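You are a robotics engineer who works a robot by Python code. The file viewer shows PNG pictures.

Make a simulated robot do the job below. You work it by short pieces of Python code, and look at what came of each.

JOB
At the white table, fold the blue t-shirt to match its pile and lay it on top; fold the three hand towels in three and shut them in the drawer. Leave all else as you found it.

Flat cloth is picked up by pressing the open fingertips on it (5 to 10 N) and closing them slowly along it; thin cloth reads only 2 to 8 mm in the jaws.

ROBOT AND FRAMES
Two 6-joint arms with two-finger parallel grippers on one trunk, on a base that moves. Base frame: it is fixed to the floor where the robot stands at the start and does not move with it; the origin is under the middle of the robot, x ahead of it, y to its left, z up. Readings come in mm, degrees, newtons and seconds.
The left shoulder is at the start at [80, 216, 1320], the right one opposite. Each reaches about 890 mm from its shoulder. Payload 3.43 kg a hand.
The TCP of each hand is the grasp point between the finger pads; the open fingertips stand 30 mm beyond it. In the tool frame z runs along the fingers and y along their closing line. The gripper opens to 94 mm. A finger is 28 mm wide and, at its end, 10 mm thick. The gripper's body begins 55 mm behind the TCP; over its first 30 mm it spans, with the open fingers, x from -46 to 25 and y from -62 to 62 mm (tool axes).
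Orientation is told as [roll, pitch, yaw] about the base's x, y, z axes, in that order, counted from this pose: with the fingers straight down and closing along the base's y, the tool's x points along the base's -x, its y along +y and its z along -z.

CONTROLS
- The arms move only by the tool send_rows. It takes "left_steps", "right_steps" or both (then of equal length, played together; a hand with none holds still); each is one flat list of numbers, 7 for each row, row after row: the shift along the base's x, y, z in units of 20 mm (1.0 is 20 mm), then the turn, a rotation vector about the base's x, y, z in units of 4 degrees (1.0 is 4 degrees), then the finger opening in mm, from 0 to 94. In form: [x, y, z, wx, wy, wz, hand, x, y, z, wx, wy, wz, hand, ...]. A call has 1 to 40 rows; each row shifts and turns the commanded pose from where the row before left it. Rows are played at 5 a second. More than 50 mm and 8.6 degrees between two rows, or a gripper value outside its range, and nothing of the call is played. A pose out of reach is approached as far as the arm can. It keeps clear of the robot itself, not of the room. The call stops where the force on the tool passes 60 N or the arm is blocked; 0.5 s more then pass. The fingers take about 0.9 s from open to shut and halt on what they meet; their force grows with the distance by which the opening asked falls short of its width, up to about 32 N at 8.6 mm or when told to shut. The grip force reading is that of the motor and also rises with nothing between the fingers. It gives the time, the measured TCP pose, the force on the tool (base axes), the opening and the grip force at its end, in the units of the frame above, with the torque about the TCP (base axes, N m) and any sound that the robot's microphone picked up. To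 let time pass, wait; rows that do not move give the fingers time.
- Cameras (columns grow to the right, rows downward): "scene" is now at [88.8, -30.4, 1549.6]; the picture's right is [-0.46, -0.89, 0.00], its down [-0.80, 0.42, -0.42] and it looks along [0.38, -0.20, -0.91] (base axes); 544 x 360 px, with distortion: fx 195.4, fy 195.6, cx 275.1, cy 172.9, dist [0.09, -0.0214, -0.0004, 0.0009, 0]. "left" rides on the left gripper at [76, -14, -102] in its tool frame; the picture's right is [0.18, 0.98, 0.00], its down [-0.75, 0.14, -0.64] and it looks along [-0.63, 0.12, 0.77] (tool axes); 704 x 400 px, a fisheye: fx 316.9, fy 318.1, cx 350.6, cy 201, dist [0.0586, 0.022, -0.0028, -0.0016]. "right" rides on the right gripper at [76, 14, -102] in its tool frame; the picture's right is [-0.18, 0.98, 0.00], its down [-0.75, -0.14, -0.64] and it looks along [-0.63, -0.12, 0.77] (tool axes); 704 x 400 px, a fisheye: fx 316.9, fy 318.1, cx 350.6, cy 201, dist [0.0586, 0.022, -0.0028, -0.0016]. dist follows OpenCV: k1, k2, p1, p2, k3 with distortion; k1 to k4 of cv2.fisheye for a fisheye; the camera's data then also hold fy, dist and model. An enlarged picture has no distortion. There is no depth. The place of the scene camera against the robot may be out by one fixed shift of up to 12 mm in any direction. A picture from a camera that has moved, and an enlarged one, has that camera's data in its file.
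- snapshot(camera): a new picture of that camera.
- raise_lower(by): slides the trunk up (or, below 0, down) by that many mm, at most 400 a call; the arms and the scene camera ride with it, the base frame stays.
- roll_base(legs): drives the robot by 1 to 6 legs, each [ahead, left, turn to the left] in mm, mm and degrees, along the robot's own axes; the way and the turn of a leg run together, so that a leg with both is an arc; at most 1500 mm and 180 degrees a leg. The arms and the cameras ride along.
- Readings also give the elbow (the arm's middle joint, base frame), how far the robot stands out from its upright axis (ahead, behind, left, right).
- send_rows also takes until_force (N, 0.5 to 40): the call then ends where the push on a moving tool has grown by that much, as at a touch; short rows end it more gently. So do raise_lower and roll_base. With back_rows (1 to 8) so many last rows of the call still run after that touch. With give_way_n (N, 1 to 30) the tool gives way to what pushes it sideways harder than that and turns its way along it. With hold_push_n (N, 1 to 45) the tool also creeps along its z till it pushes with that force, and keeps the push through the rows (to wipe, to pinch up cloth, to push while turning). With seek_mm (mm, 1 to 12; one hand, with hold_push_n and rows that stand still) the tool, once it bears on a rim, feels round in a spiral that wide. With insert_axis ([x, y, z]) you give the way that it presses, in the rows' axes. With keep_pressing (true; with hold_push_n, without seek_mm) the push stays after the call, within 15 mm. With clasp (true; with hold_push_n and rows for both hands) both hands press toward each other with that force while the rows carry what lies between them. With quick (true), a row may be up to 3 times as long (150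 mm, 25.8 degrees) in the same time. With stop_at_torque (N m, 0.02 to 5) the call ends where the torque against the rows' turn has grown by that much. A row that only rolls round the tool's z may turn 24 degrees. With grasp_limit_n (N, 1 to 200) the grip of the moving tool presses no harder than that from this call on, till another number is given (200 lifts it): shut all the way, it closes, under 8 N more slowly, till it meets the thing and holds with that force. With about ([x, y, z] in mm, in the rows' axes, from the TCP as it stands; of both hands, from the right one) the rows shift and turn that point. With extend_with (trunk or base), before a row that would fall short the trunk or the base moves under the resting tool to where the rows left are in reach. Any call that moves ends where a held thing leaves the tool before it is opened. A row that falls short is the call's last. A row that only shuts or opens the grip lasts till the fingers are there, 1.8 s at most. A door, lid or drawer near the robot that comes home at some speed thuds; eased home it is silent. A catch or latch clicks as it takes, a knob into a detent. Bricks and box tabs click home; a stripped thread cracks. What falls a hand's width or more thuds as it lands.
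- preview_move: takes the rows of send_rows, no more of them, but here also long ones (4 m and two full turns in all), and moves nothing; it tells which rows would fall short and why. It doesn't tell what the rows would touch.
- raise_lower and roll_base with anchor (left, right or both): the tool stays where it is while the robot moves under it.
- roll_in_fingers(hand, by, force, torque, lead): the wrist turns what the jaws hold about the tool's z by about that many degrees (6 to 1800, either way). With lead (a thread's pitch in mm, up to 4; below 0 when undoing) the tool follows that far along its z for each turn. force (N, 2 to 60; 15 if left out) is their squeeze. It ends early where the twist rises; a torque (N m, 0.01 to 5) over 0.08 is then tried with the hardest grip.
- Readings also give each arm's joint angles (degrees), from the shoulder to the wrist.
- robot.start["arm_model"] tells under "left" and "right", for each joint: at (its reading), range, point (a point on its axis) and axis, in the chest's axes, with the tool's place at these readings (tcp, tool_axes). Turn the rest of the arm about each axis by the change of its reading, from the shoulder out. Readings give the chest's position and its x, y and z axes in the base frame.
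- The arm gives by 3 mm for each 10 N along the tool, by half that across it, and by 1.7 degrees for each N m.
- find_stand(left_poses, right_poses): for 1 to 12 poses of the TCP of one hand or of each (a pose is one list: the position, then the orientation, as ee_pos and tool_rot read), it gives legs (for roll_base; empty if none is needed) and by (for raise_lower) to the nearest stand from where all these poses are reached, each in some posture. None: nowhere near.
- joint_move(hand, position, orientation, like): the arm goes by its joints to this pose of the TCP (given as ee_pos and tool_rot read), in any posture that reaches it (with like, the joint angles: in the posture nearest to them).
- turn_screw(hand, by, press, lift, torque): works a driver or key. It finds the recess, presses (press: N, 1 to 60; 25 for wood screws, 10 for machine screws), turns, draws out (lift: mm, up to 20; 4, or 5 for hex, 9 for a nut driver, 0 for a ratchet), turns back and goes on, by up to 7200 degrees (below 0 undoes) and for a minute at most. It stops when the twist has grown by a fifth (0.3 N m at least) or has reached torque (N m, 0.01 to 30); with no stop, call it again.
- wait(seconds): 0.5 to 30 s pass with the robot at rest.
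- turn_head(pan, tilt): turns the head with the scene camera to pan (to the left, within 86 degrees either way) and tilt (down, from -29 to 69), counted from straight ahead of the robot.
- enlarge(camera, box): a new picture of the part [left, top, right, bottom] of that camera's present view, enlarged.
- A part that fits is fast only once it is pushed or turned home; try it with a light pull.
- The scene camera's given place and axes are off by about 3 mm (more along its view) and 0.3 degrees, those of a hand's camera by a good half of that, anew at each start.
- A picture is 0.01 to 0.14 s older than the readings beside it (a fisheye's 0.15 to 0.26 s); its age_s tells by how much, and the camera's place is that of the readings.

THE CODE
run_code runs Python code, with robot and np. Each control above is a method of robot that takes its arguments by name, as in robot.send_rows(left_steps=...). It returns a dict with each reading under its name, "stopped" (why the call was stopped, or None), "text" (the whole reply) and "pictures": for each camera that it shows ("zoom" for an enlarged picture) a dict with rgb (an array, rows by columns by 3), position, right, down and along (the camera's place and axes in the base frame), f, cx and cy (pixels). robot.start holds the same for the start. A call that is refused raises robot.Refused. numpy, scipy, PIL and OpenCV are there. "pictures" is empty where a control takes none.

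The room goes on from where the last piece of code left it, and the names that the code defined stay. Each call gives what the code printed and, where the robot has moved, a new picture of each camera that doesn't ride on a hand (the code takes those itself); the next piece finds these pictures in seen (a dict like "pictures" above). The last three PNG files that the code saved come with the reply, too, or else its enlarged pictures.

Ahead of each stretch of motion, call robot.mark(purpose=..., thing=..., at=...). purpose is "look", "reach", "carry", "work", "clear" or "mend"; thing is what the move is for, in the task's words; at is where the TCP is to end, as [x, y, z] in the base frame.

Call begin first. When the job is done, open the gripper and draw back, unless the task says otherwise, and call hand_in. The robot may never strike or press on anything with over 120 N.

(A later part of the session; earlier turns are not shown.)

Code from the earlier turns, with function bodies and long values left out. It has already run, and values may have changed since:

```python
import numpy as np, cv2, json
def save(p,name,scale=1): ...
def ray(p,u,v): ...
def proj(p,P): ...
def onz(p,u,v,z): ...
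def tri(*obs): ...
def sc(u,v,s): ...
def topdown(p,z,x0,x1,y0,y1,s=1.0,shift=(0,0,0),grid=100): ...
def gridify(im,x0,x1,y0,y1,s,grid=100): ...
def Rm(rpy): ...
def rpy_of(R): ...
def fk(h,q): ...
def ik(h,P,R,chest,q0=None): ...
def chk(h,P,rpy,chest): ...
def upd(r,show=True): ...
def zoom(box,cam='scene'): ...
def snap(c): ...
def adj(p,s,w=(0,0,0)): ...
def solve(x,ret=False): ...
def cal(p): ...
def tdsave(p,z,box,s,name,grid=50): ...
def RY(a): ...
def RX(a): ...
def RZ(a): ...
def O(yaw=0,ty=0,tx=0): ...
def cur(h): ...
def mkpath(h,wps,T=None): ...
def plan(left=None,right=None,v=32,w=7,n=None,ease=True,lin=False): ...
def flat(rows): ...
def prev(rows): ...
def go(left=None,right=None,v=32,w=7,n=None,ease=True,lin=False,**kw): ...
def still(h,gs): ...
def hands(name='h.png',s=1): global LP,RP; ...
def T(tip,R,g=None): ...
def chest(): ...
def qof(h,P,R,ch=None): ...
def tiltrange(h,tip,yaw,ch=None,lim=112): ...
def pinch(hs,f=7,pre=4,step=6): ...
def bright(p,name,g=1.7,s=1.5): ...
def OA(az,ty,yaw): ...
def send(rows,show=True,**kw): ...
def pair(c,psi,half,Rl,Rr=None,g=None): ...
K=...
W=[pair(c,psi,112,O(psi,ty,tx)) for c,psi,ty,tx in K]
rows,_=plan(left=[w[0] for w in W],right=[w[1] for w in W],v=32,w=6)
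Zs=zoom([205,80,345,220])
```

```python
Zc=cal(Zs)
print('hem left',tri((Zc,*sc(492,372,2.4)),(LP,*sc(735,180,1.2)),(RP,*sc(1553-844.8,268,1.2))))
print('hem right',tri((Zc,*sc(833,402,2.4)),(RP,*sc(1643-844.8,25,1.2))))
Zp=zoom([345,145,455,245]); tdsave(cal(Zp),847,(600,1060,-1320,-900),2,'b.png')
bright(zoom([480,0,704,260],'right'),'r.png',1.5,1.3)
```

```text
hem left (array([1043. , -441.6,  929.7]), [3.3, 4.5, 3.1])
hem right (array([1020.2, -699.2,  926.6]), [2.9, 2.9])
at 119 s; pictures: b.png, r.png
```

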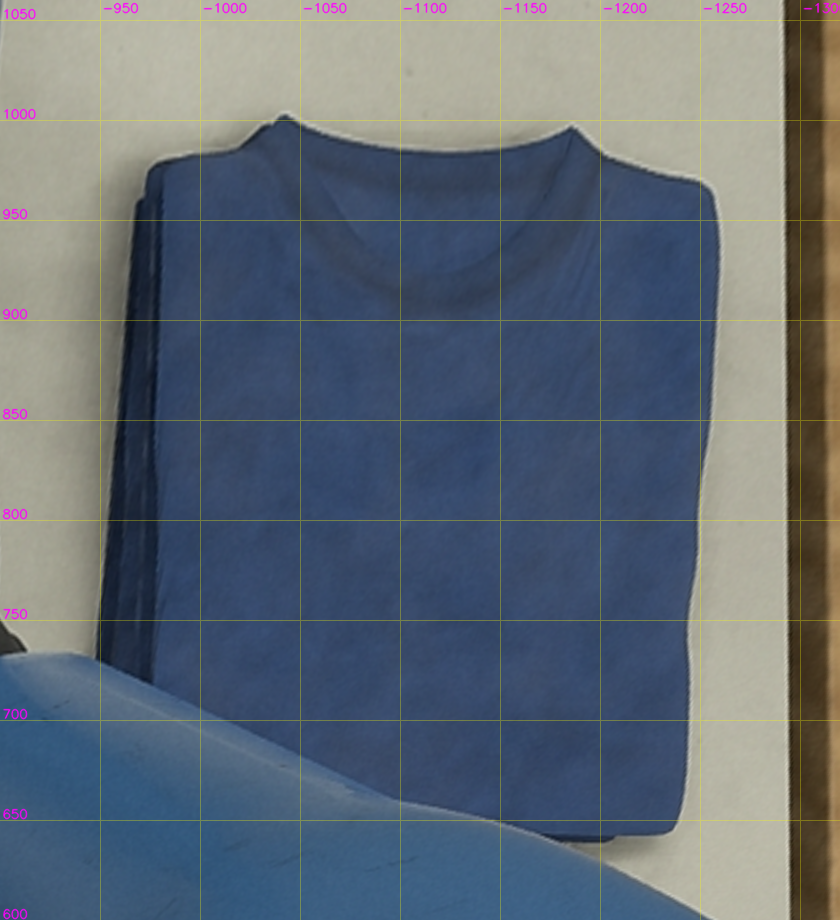

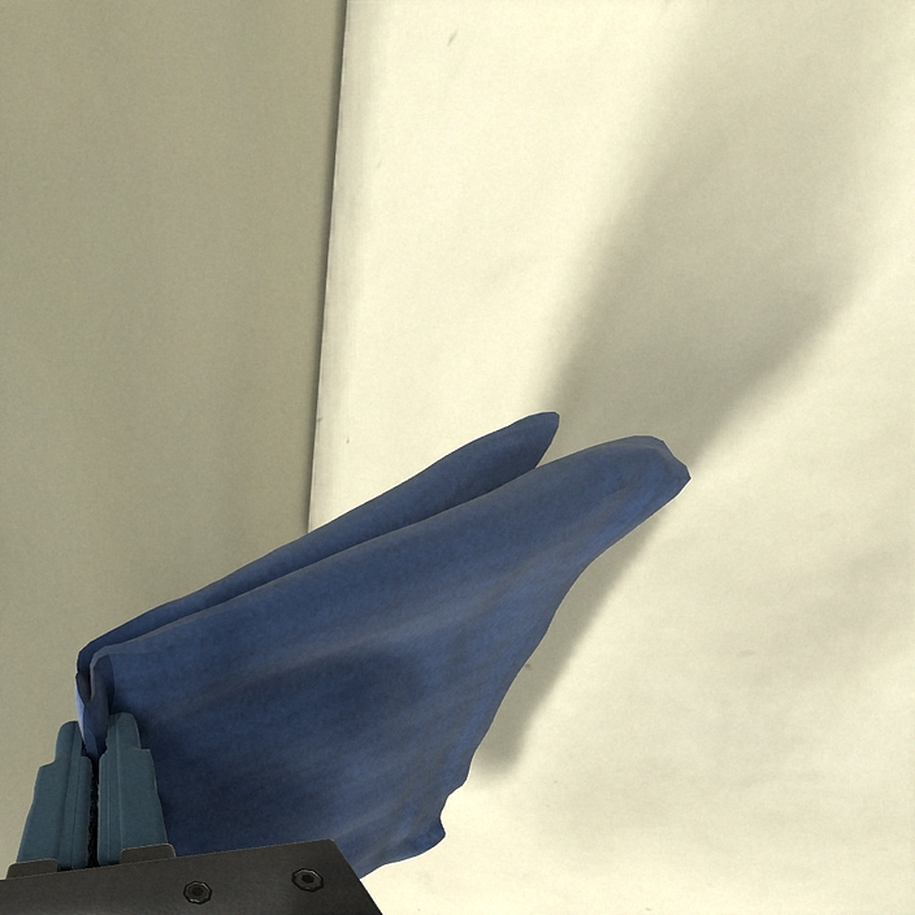

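```python
robot.mark(purpose='carry',thing='blue t-shirt',at=[900,-945,1265])
upd(robot.raise_lower(by=35),False)
upd(robot.roll_base(legs=[[-150,-490,0]]))
hands(s=1.2)
Zs=zoom([205,80,345,240]); bright(Zs,'a.png',1.5,2.4)
```

```text
t 123.6 stop=None base [195.2, -1057.6, 0.1] chest z 1481
  left [901.7, -946.1, 1264.0] [-62.1, -2.2, 88.5] F[0.2, 1.2, -3.6] w 6.4 g 21.9
  right [890.2, -1170.5, 1264.7] [-62.5, -2.6, 88.4] F[-2.2, 0.6, 1.6] w 7.2 g 28.6
at 124 s; pictures: scene, h.png, a.png
```

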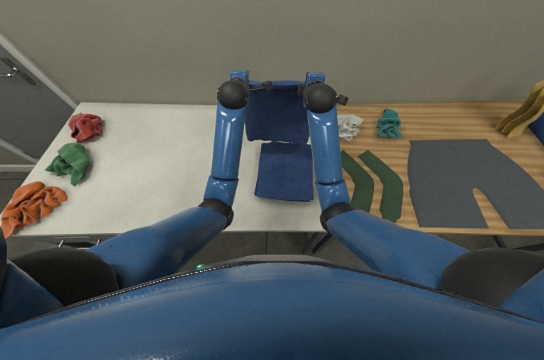

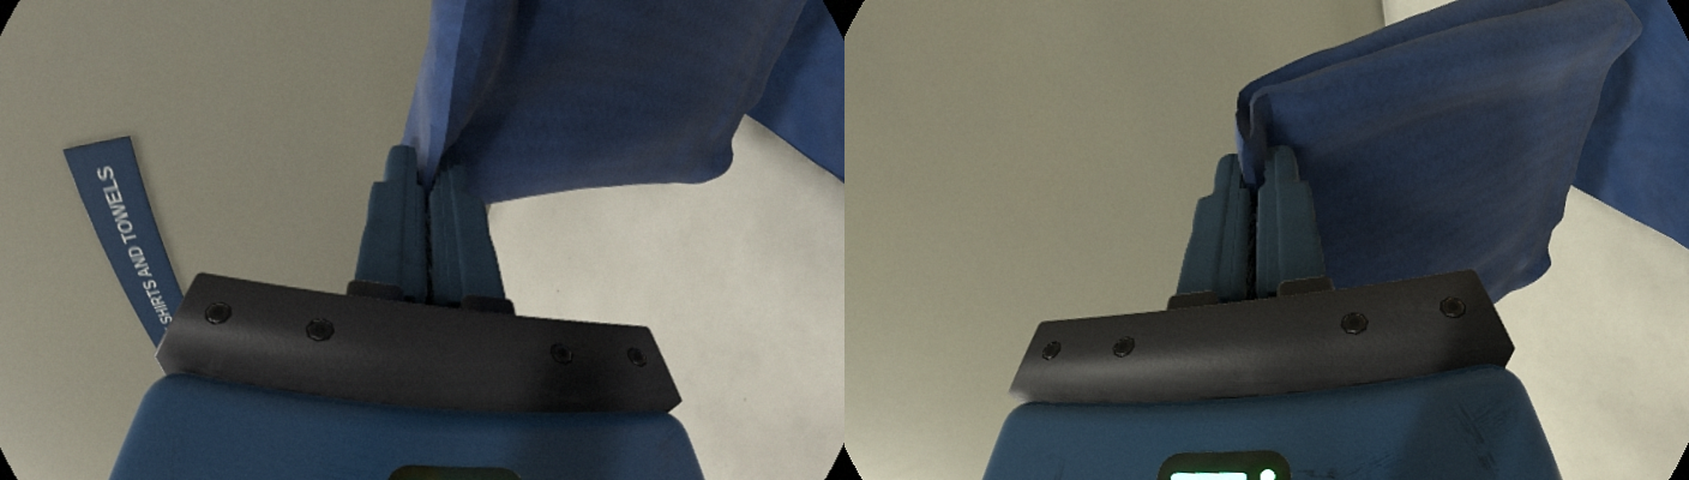

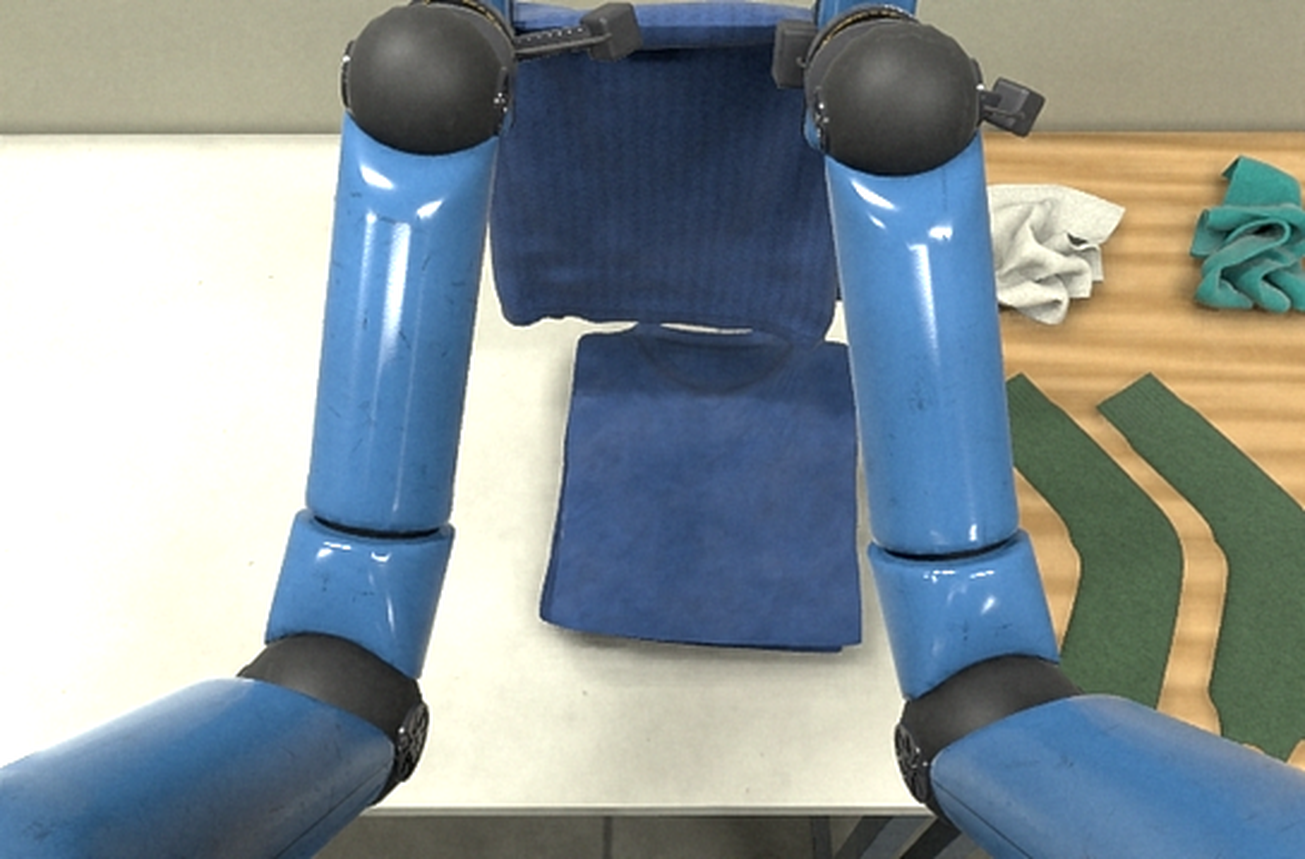

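```python
def yc(x): return -1100-0.042*(x-655)
K=[((1010,yc(1000),1240),-62),((1050,yc(1030),1200),-62),((1035,yc(1035),1160),-62),((995,yc(995),1138),-62),((945,yc(945),1120),-62)]
W=[pair(c,87.5,112,O(87.5,ty)) for c,ty in K]
rows,_=plan(left=[w[0] for w in W],right=[w[1] for w in W],v=22,w=6)
t=prev(rows)
if 'every row' in t:
    robot.mark(purpose='carry',thing='blue t-shirt',at=list(W[-1][0][0]))
    send(rows)
    hands(s=1.2)
    Zs=zoom([225,90,345,215]); bright(Zs,'a.png',1.5,2.4)
    bright(zoom([480,0,704,260],'right'),'r.png',1.5,1.3)
```

```text
16 rows: every row is in reach
t 128.7 stop=None base [195.2, -1057.7, 0.1] chest z 1481
  left [922.3, -1002.0, 1135.1] [-61.9, -2.4, 89.0] F[-1.0, 2.6, -2.0] w 6.4 g 21.9
  right [912.6, -1225.3, 1134.5] [-62.1, -2.4, 88.8] F[0.3, 1.7, 1.8] w 7.2 g 28.8 
  >> left joints allow a turn about the tool's z of: [280.0, -60.0] right joints allow a turn about the tool's z of: [250.0, -90.0]
at 129 s; pictures: scene, h.png, a.png, r.png
```

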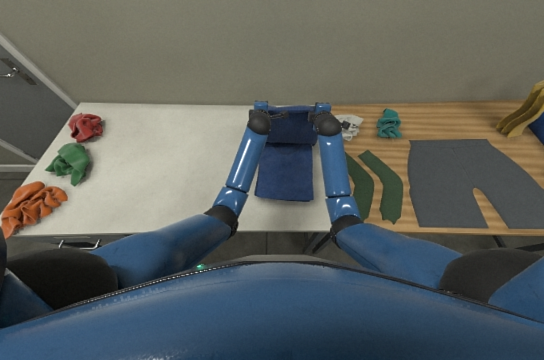

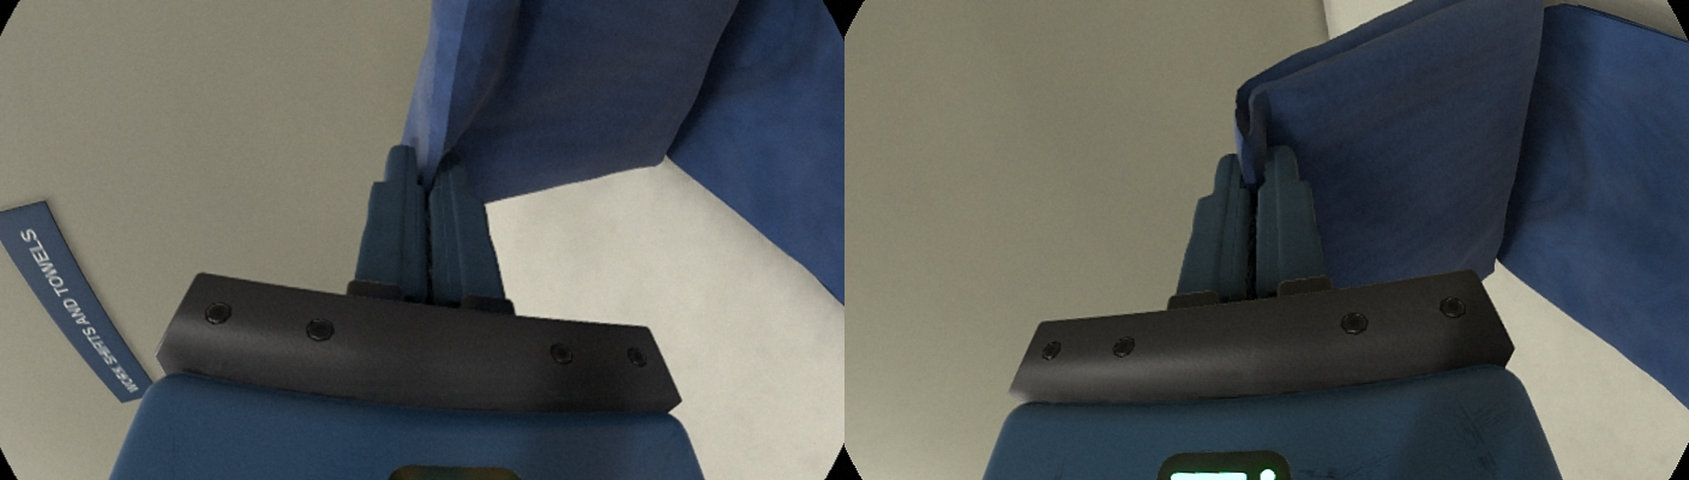

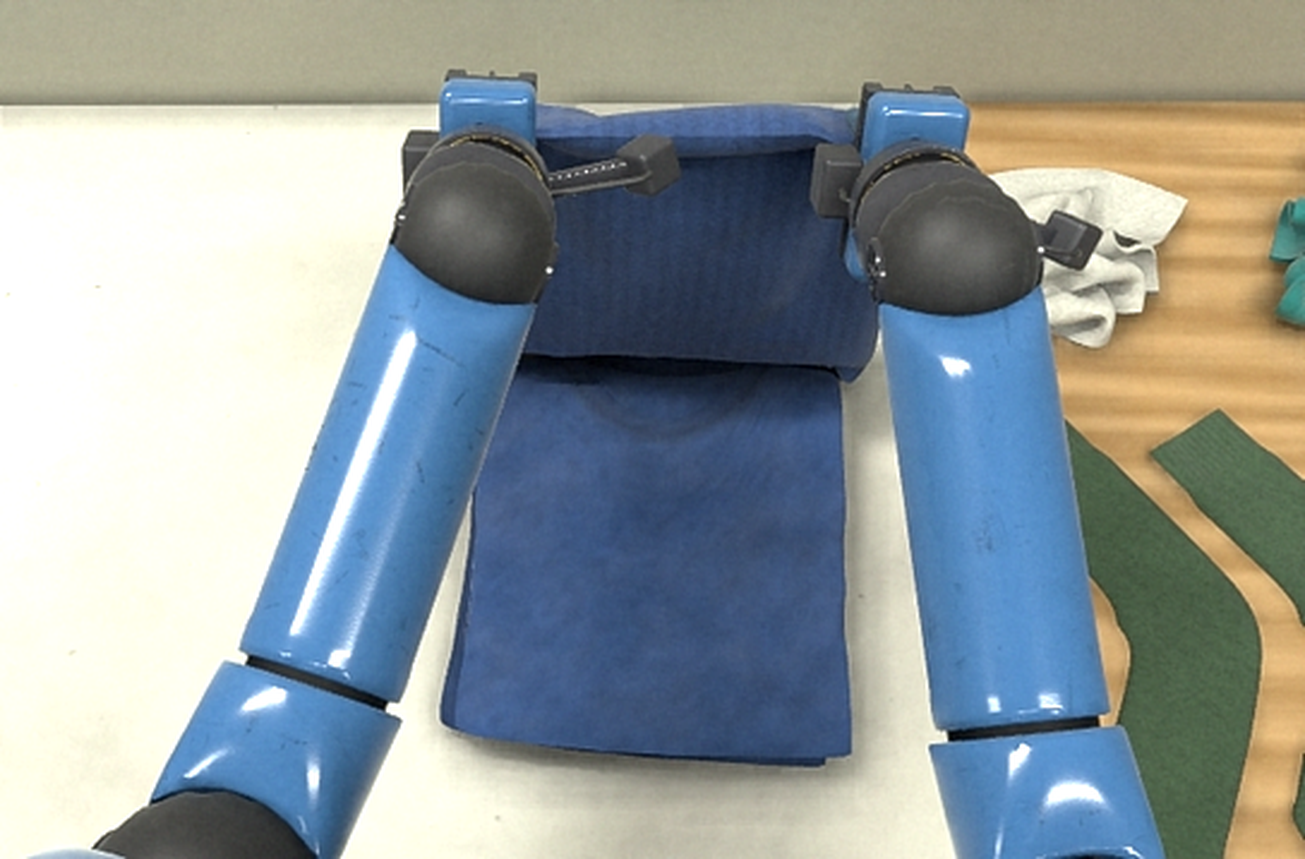

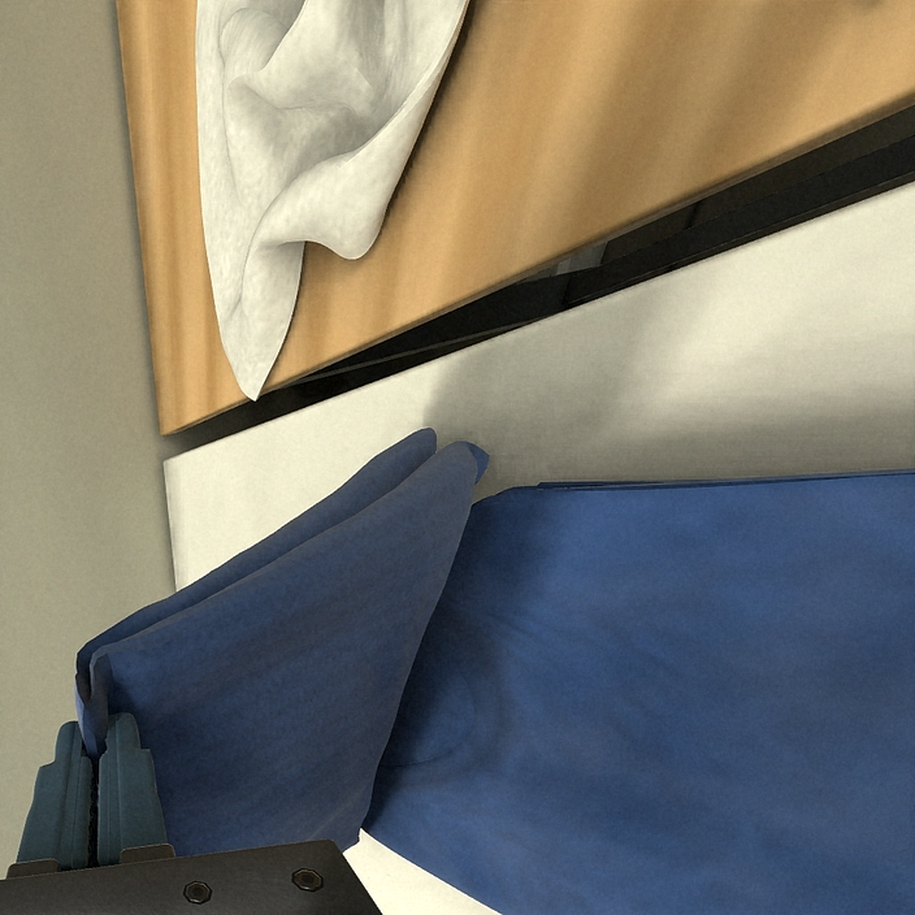

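```python
K=[((900,yc(900)+8,1100),-62),((840,yc(840)+8,1042),-62),((780,yc(780)+6,982),-62)]
W=[pair(c,87.5,112,O(87.5,ty)) for c,ty in K]
rows,_=plan(left=[w[0] for w in W],right=[w[1] for w in W],v=22,w=6)
t=prev(rows)
if 'every row' in t:
    robot.mark(purpose='carry',thing='blue t-shirt',at=list(W[-1][0][0]))
    send(rows)
    hands(s=1.2)
    Zs=zoom([230,115,345,215]); bright(Zs,'a.png',1.5,2.4)
    tdsave(cal(Zs),855,(600,1100,-1320,-900),2,'b.png')
```

```text
12 rows: every row is in reach
t 131.7 stop=None base [195.2, -1057.7, 0.1] chest z 1481
  left [758.2, -987.4, 996.2] [-61.9, -2.0, 88.9] F[0.7, 2.1, -2.1] w 6.4 g 21.7
  right [748.5, -1211.0, 996.0] [-61.9, -2.0, 88.7] F[-0.7, 1.1, 2.7] w 7.2 g 28.8 
  >> left joints allow a turn about the tool's z of: [300.0, -40.0] right joints allow a turn about the tool's z of: [230.0, -110.0]
at 132 s; pictures: scene, h.png, a.png, b.png
```

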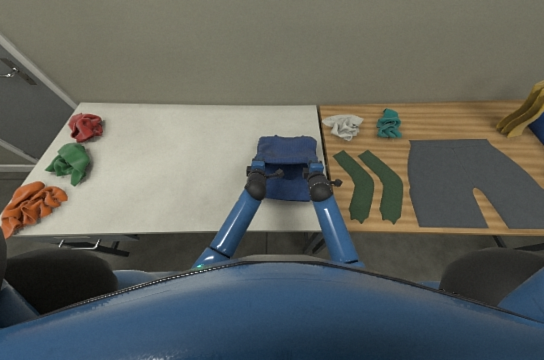

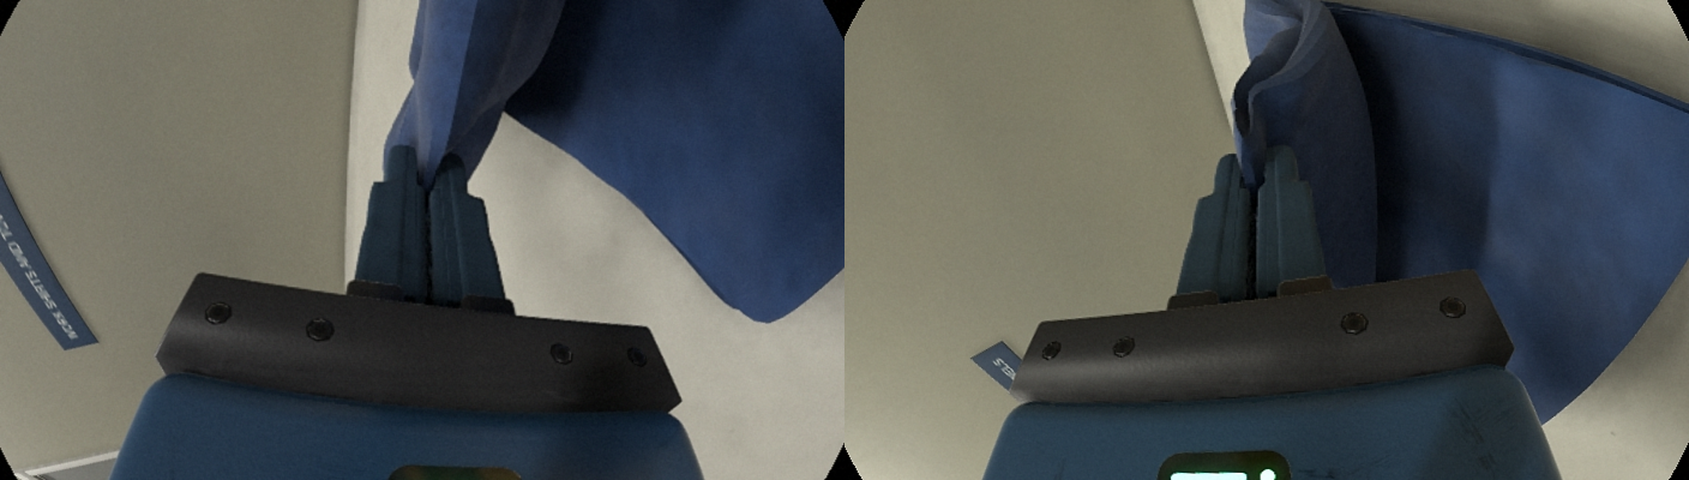

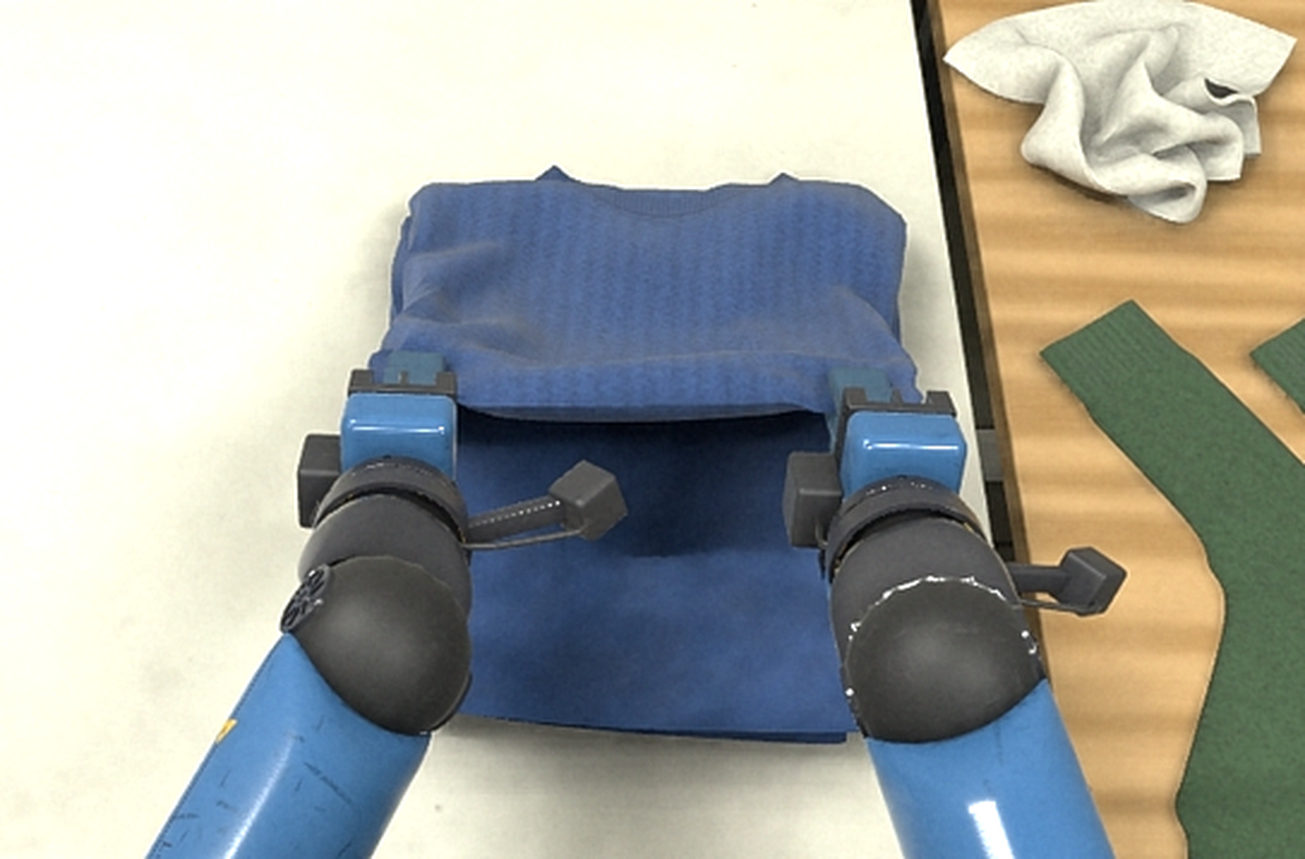

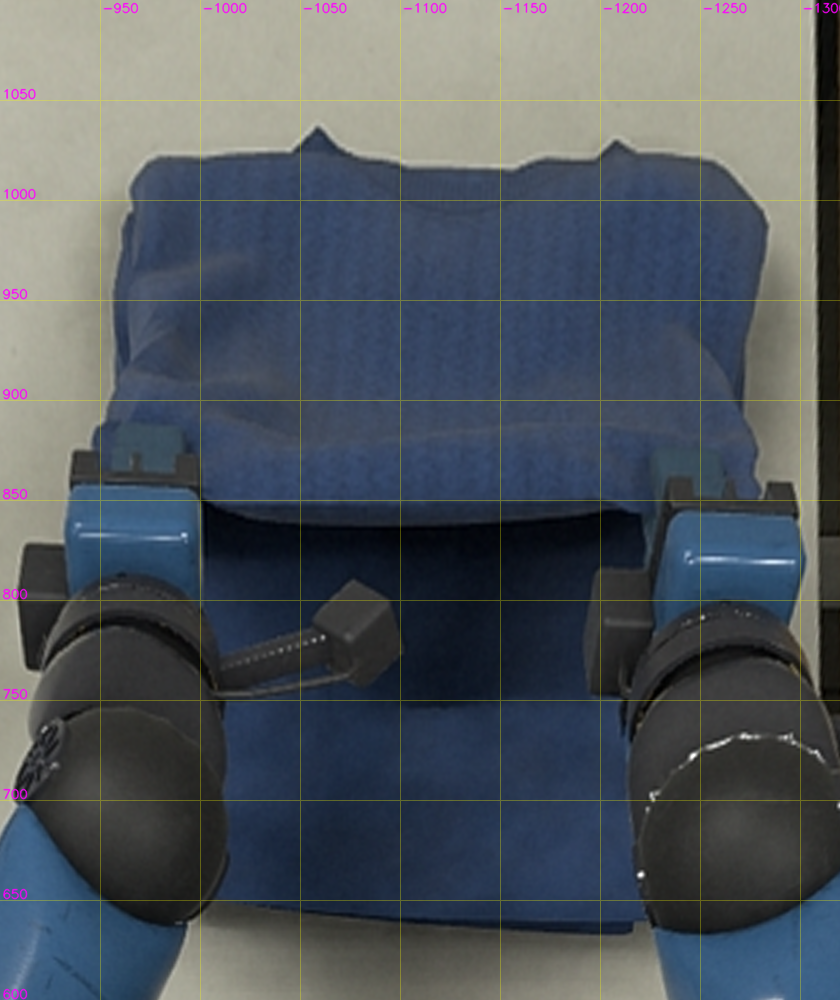

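```python
K=[((728,yc(728)+4,955),-62),((685,yc(685)+2,912),-63),((664,yc(664)+1,876),-65)]
W=[pair(c,87.2,112,O(87.2,ty)) for c,ty in K]
rows,_=plan(left=[w[0] for w in W],right=[w[1] for w in W],v=18,w=6)
t=prev(rows)
if 'every row' in t:
    robot.mark(purpose='carry',thing='blue t-shirt',at=list(W[-1][0][0]))
    send(rows)
    hands(s=1.2)
    Zs=zoom([230,115,345,215]); bright(Zs,'a.png',1.5,2.4)
    tdsave(cal(Zs),868,(600,1100,-1320,-900),2,'b.png')
```

```text
11 rows: left hand would fall short: row 11 (row 11: joint 6 at its end (1 is at the shoulder); short by 8.0 mm and 1.0 degrees; another posture of the arm reaches the last pose; with extend_with the robot looks for a place from which the rows are in reach)
at 132 s; pictures: scene
```

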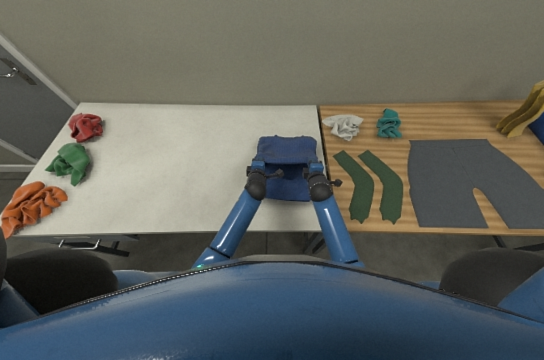

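```python
for tf in(-58,-54,-50):
    K=[((728,yc(728)+4,955),-61),((685,yc(685)+2,912),(tf-61)/2),((664,yc(664)+1,876),tf)]
    W=[pair(c,87.2,112,O(87.2,ty)) for c,ty in K]
    rows,_=plan(left=[w[0] for w in W],right=[w[1] for w in W],v=18,w=6)
    t=prev(rows)
    if 'every row' in t: break
if 'every row' in t:
    robot.mark(purpose='carry',thing='blue t-shirt',at=list(W[-1][0][0]))
    send(rows)
    hands(s=1.2)
    Zs=zoom([230,115,345,215]); bright(Zs,'a.png',1.5,2.4)
    tdsave(cal(Zs),868,(600,1100,-1320,-900),2,'b.png')
```

```text
11 rows: every row is in reach
t 135.2 stop=None base [195.2, -1057.7, 0.1] chest z 1481
  left [644.3, -986.9, 892.0] [-58.2, -2.6, 88.2] F[0.4, 0.8, -0.7] w 6.4 g 21.3
  right [633.1, -1211.5, 893.1] [-58.0, -2.2, 88.5] F[0.2, 0.9, 3.5] w 7.2 g 28.6 
  >> left joints allow a turn about the tool's z of: [330.0, -10.0] right joints allow a turn about the tool's z of: [200.0, -140.0]
at 135 s; pictures: scene, h.png, a.png, b.png
```

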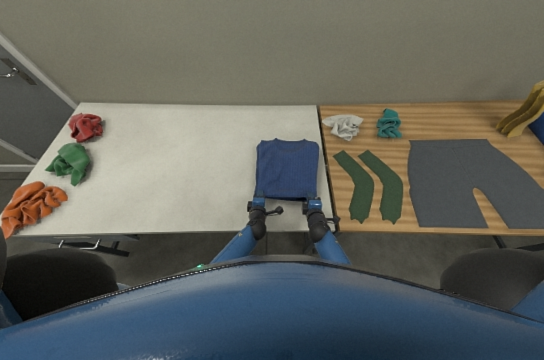

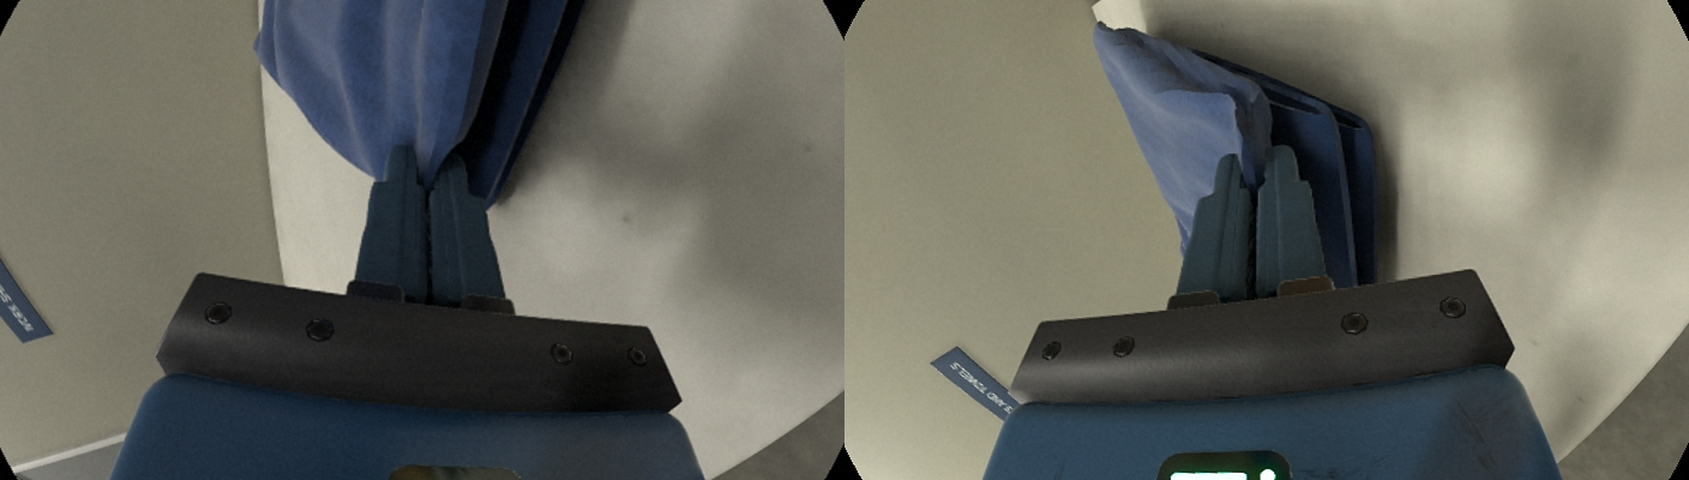

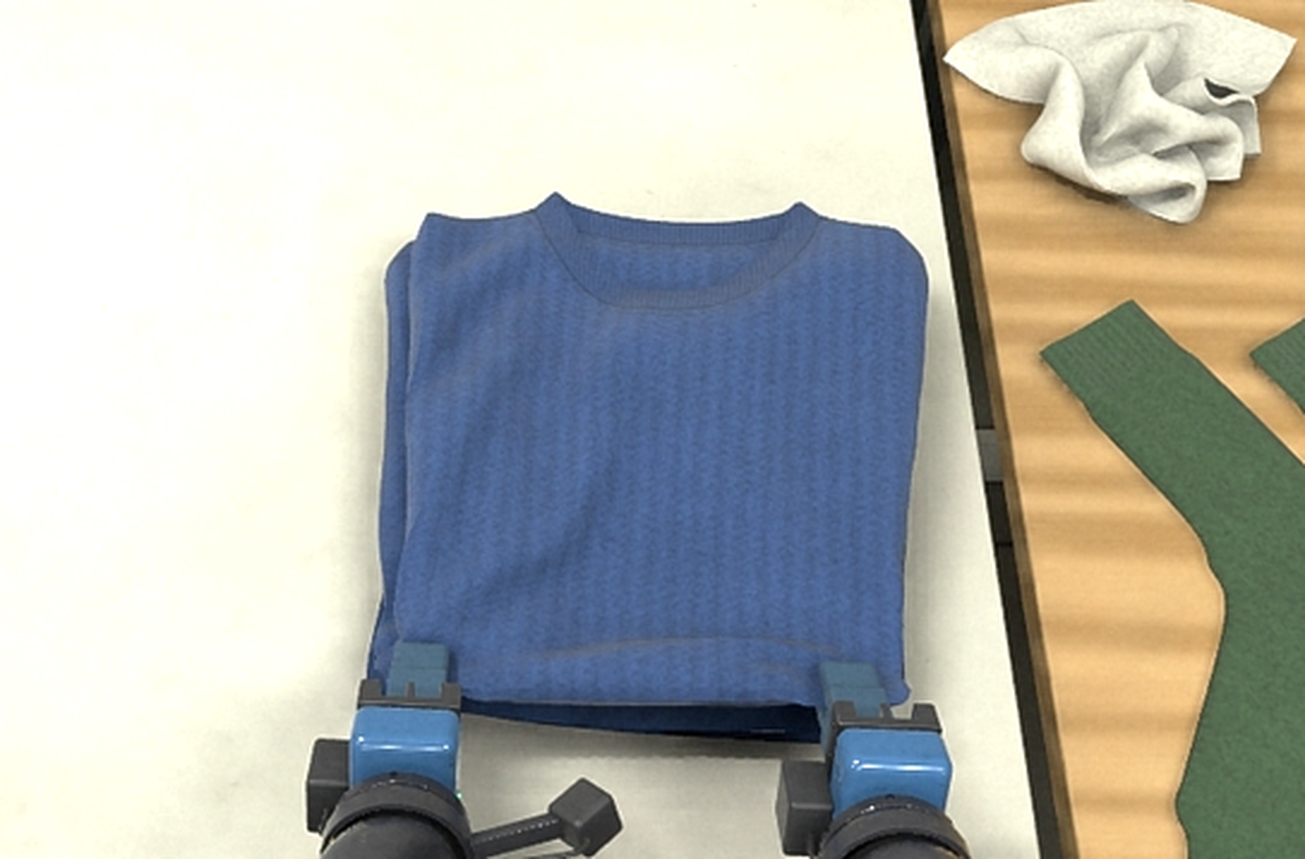

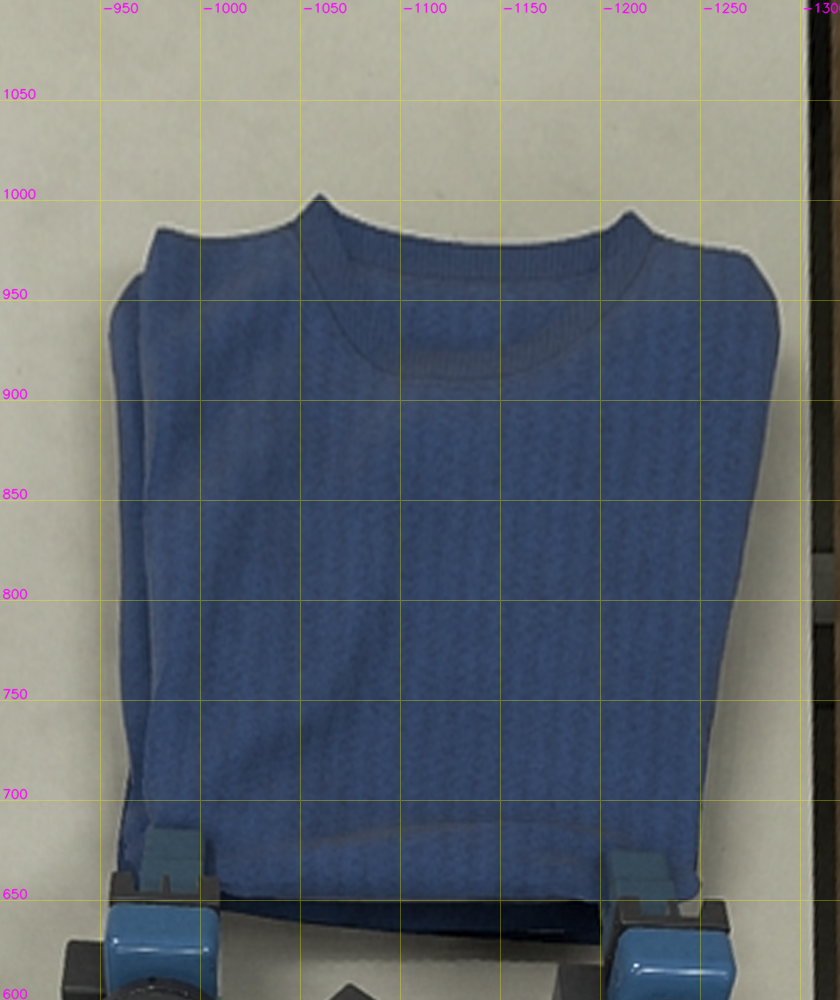

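```python
robot.mark(purpose='clear',thing='blue t-shirt',at=[590,-987,930])
pl,Rl=cur('left'); pr,Rr=cur('right')
send({'left':still('left',[26]),'right':still('right',[26])},show=False)
rows,_=plan(left=[(pl+[-24,0,6],None,30),(pl+[-42,14,45],O(80,-44),30)],right=[(pr+[-24,0,6],None,30),(pr+[-42,-14,45],O(80,-44),30)],v=20)
t=prev(rows)
if 'every row' in t:
    send(rows)
    hands(s=1.2)
    Zs=zoom([230,115,345,215]); bright(Zs,'a.png',1.5,2.4)
    tdsave(cal(Zs),872,(600,1100,-1320,-900),2,'b.png')
```

```text
5 rows: every row is in reach
t 138.8 stop=None base [195.2, -1057.7, 0.1] chest z 1481
  left [602.3, -972.3, 936.5] [-43.4, -6.7, 82.8] F[0.2, 0.5, -1.8] w 30.0 g 0.0
  right [591.7, -1225.8, 938.2] [-43.4, -7.3, 82.9] F[-1.2, 1.4, -0.1] w 30.4 g 0.1 
  >> left joints allow a turn about the tool's z of: [290.0, -40.0] right joints allow a turn about the tool's z of: [230.0, -110.0]
at 139 s; pictures: scene, h.png, a.png, b.png
```

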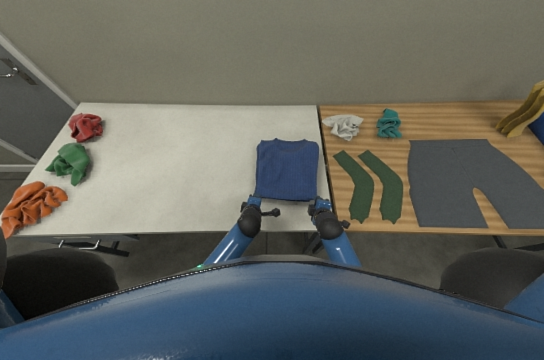

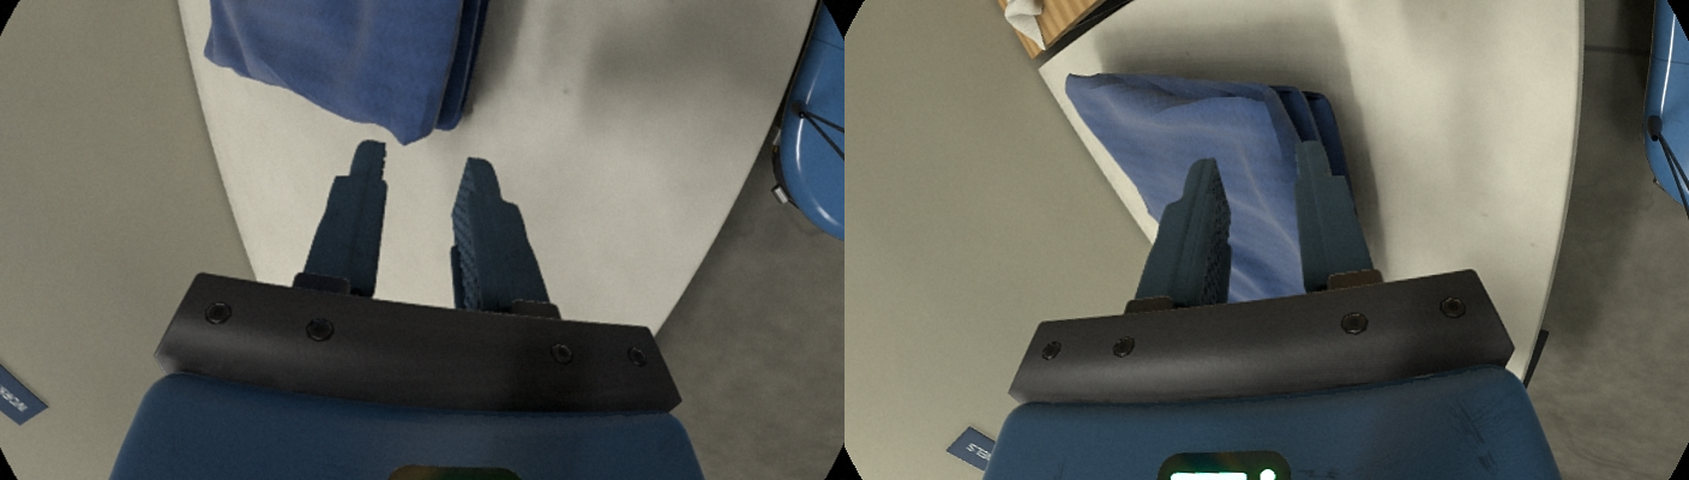

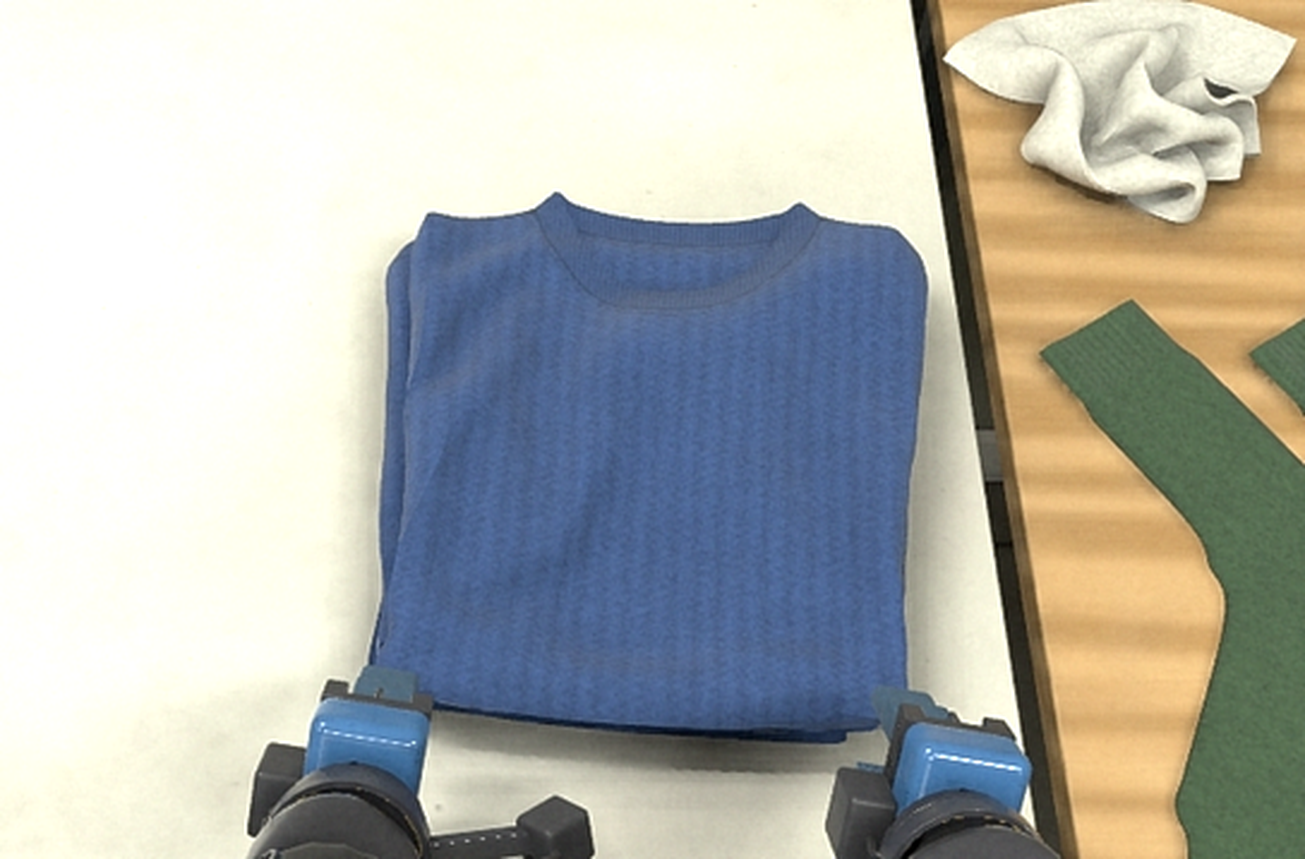

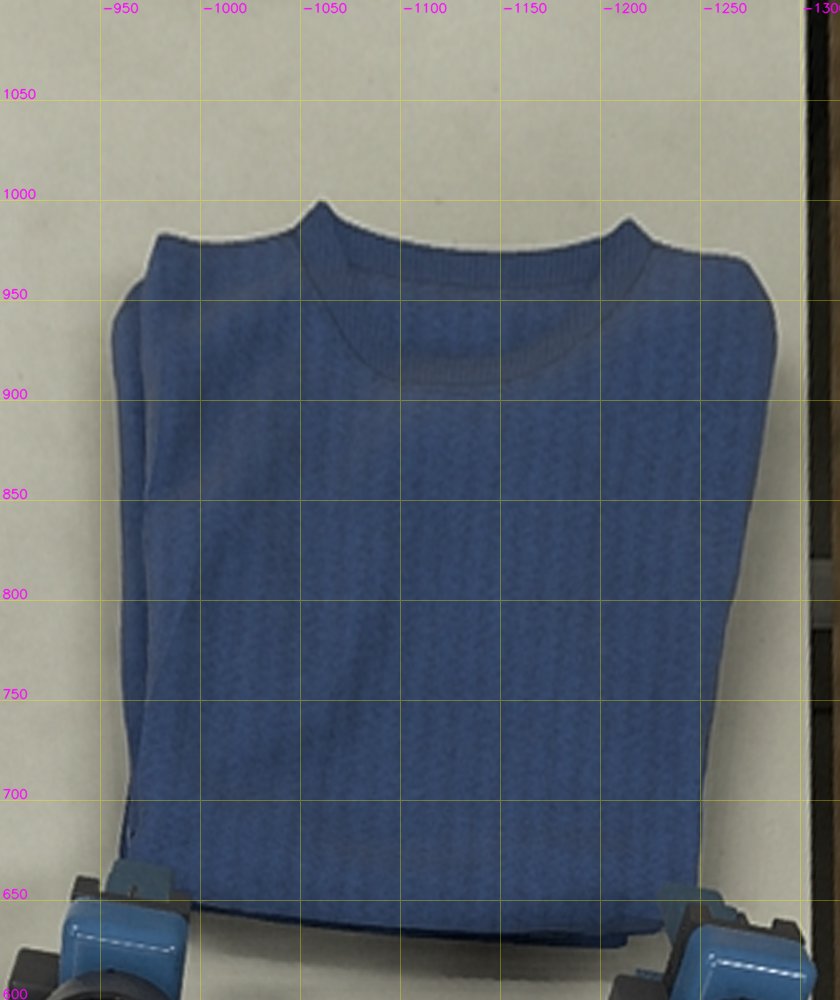

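```python
LWP=[T((740,-940,985),O(40,-36),20),T((880,-922,985),O(-2,-25),12)]
RWP=[T((735,-1290,985),O(40,-36),20),T((870,-1320,985),O(-4,-25),12)]
rows,_=plan(left=LWP,right=RWP,v=34,w=8)
t=prev(rows)
if 'every row' in t:
    robot.mark(purpose='mend',thing='blue t-shirt',at=[868,-922,912])
    send(rows,show=False)
    upd(robot.raise_lower(by=-100))
    hands(s=1.2)
    a=zoom([0,0,340,260],'left'); b=zoom([364,0,704,260],'right'); bright(a,'l.png',1.7,1.5); bright(b,'r.png',1.7,1.5)
```

```text
13 rows: every row is in reach
t 143.9 stop=None base [195.2, -1057.7, 0.1] chest z 1382
  left [867.8, -922.3, 913.5] [0.6, -25.4, -2.1] F[-0.6, 1.5, -2.3] w 13.2 g 0.0
  right [857.9, -1319.9, 912.9] [1.7, -24.7, -4.4] F[-0.1, -0.3, -2.4] w 12.4 g 0.0
at 144 s; pictures: scene, h.png, l.png, r.png
```

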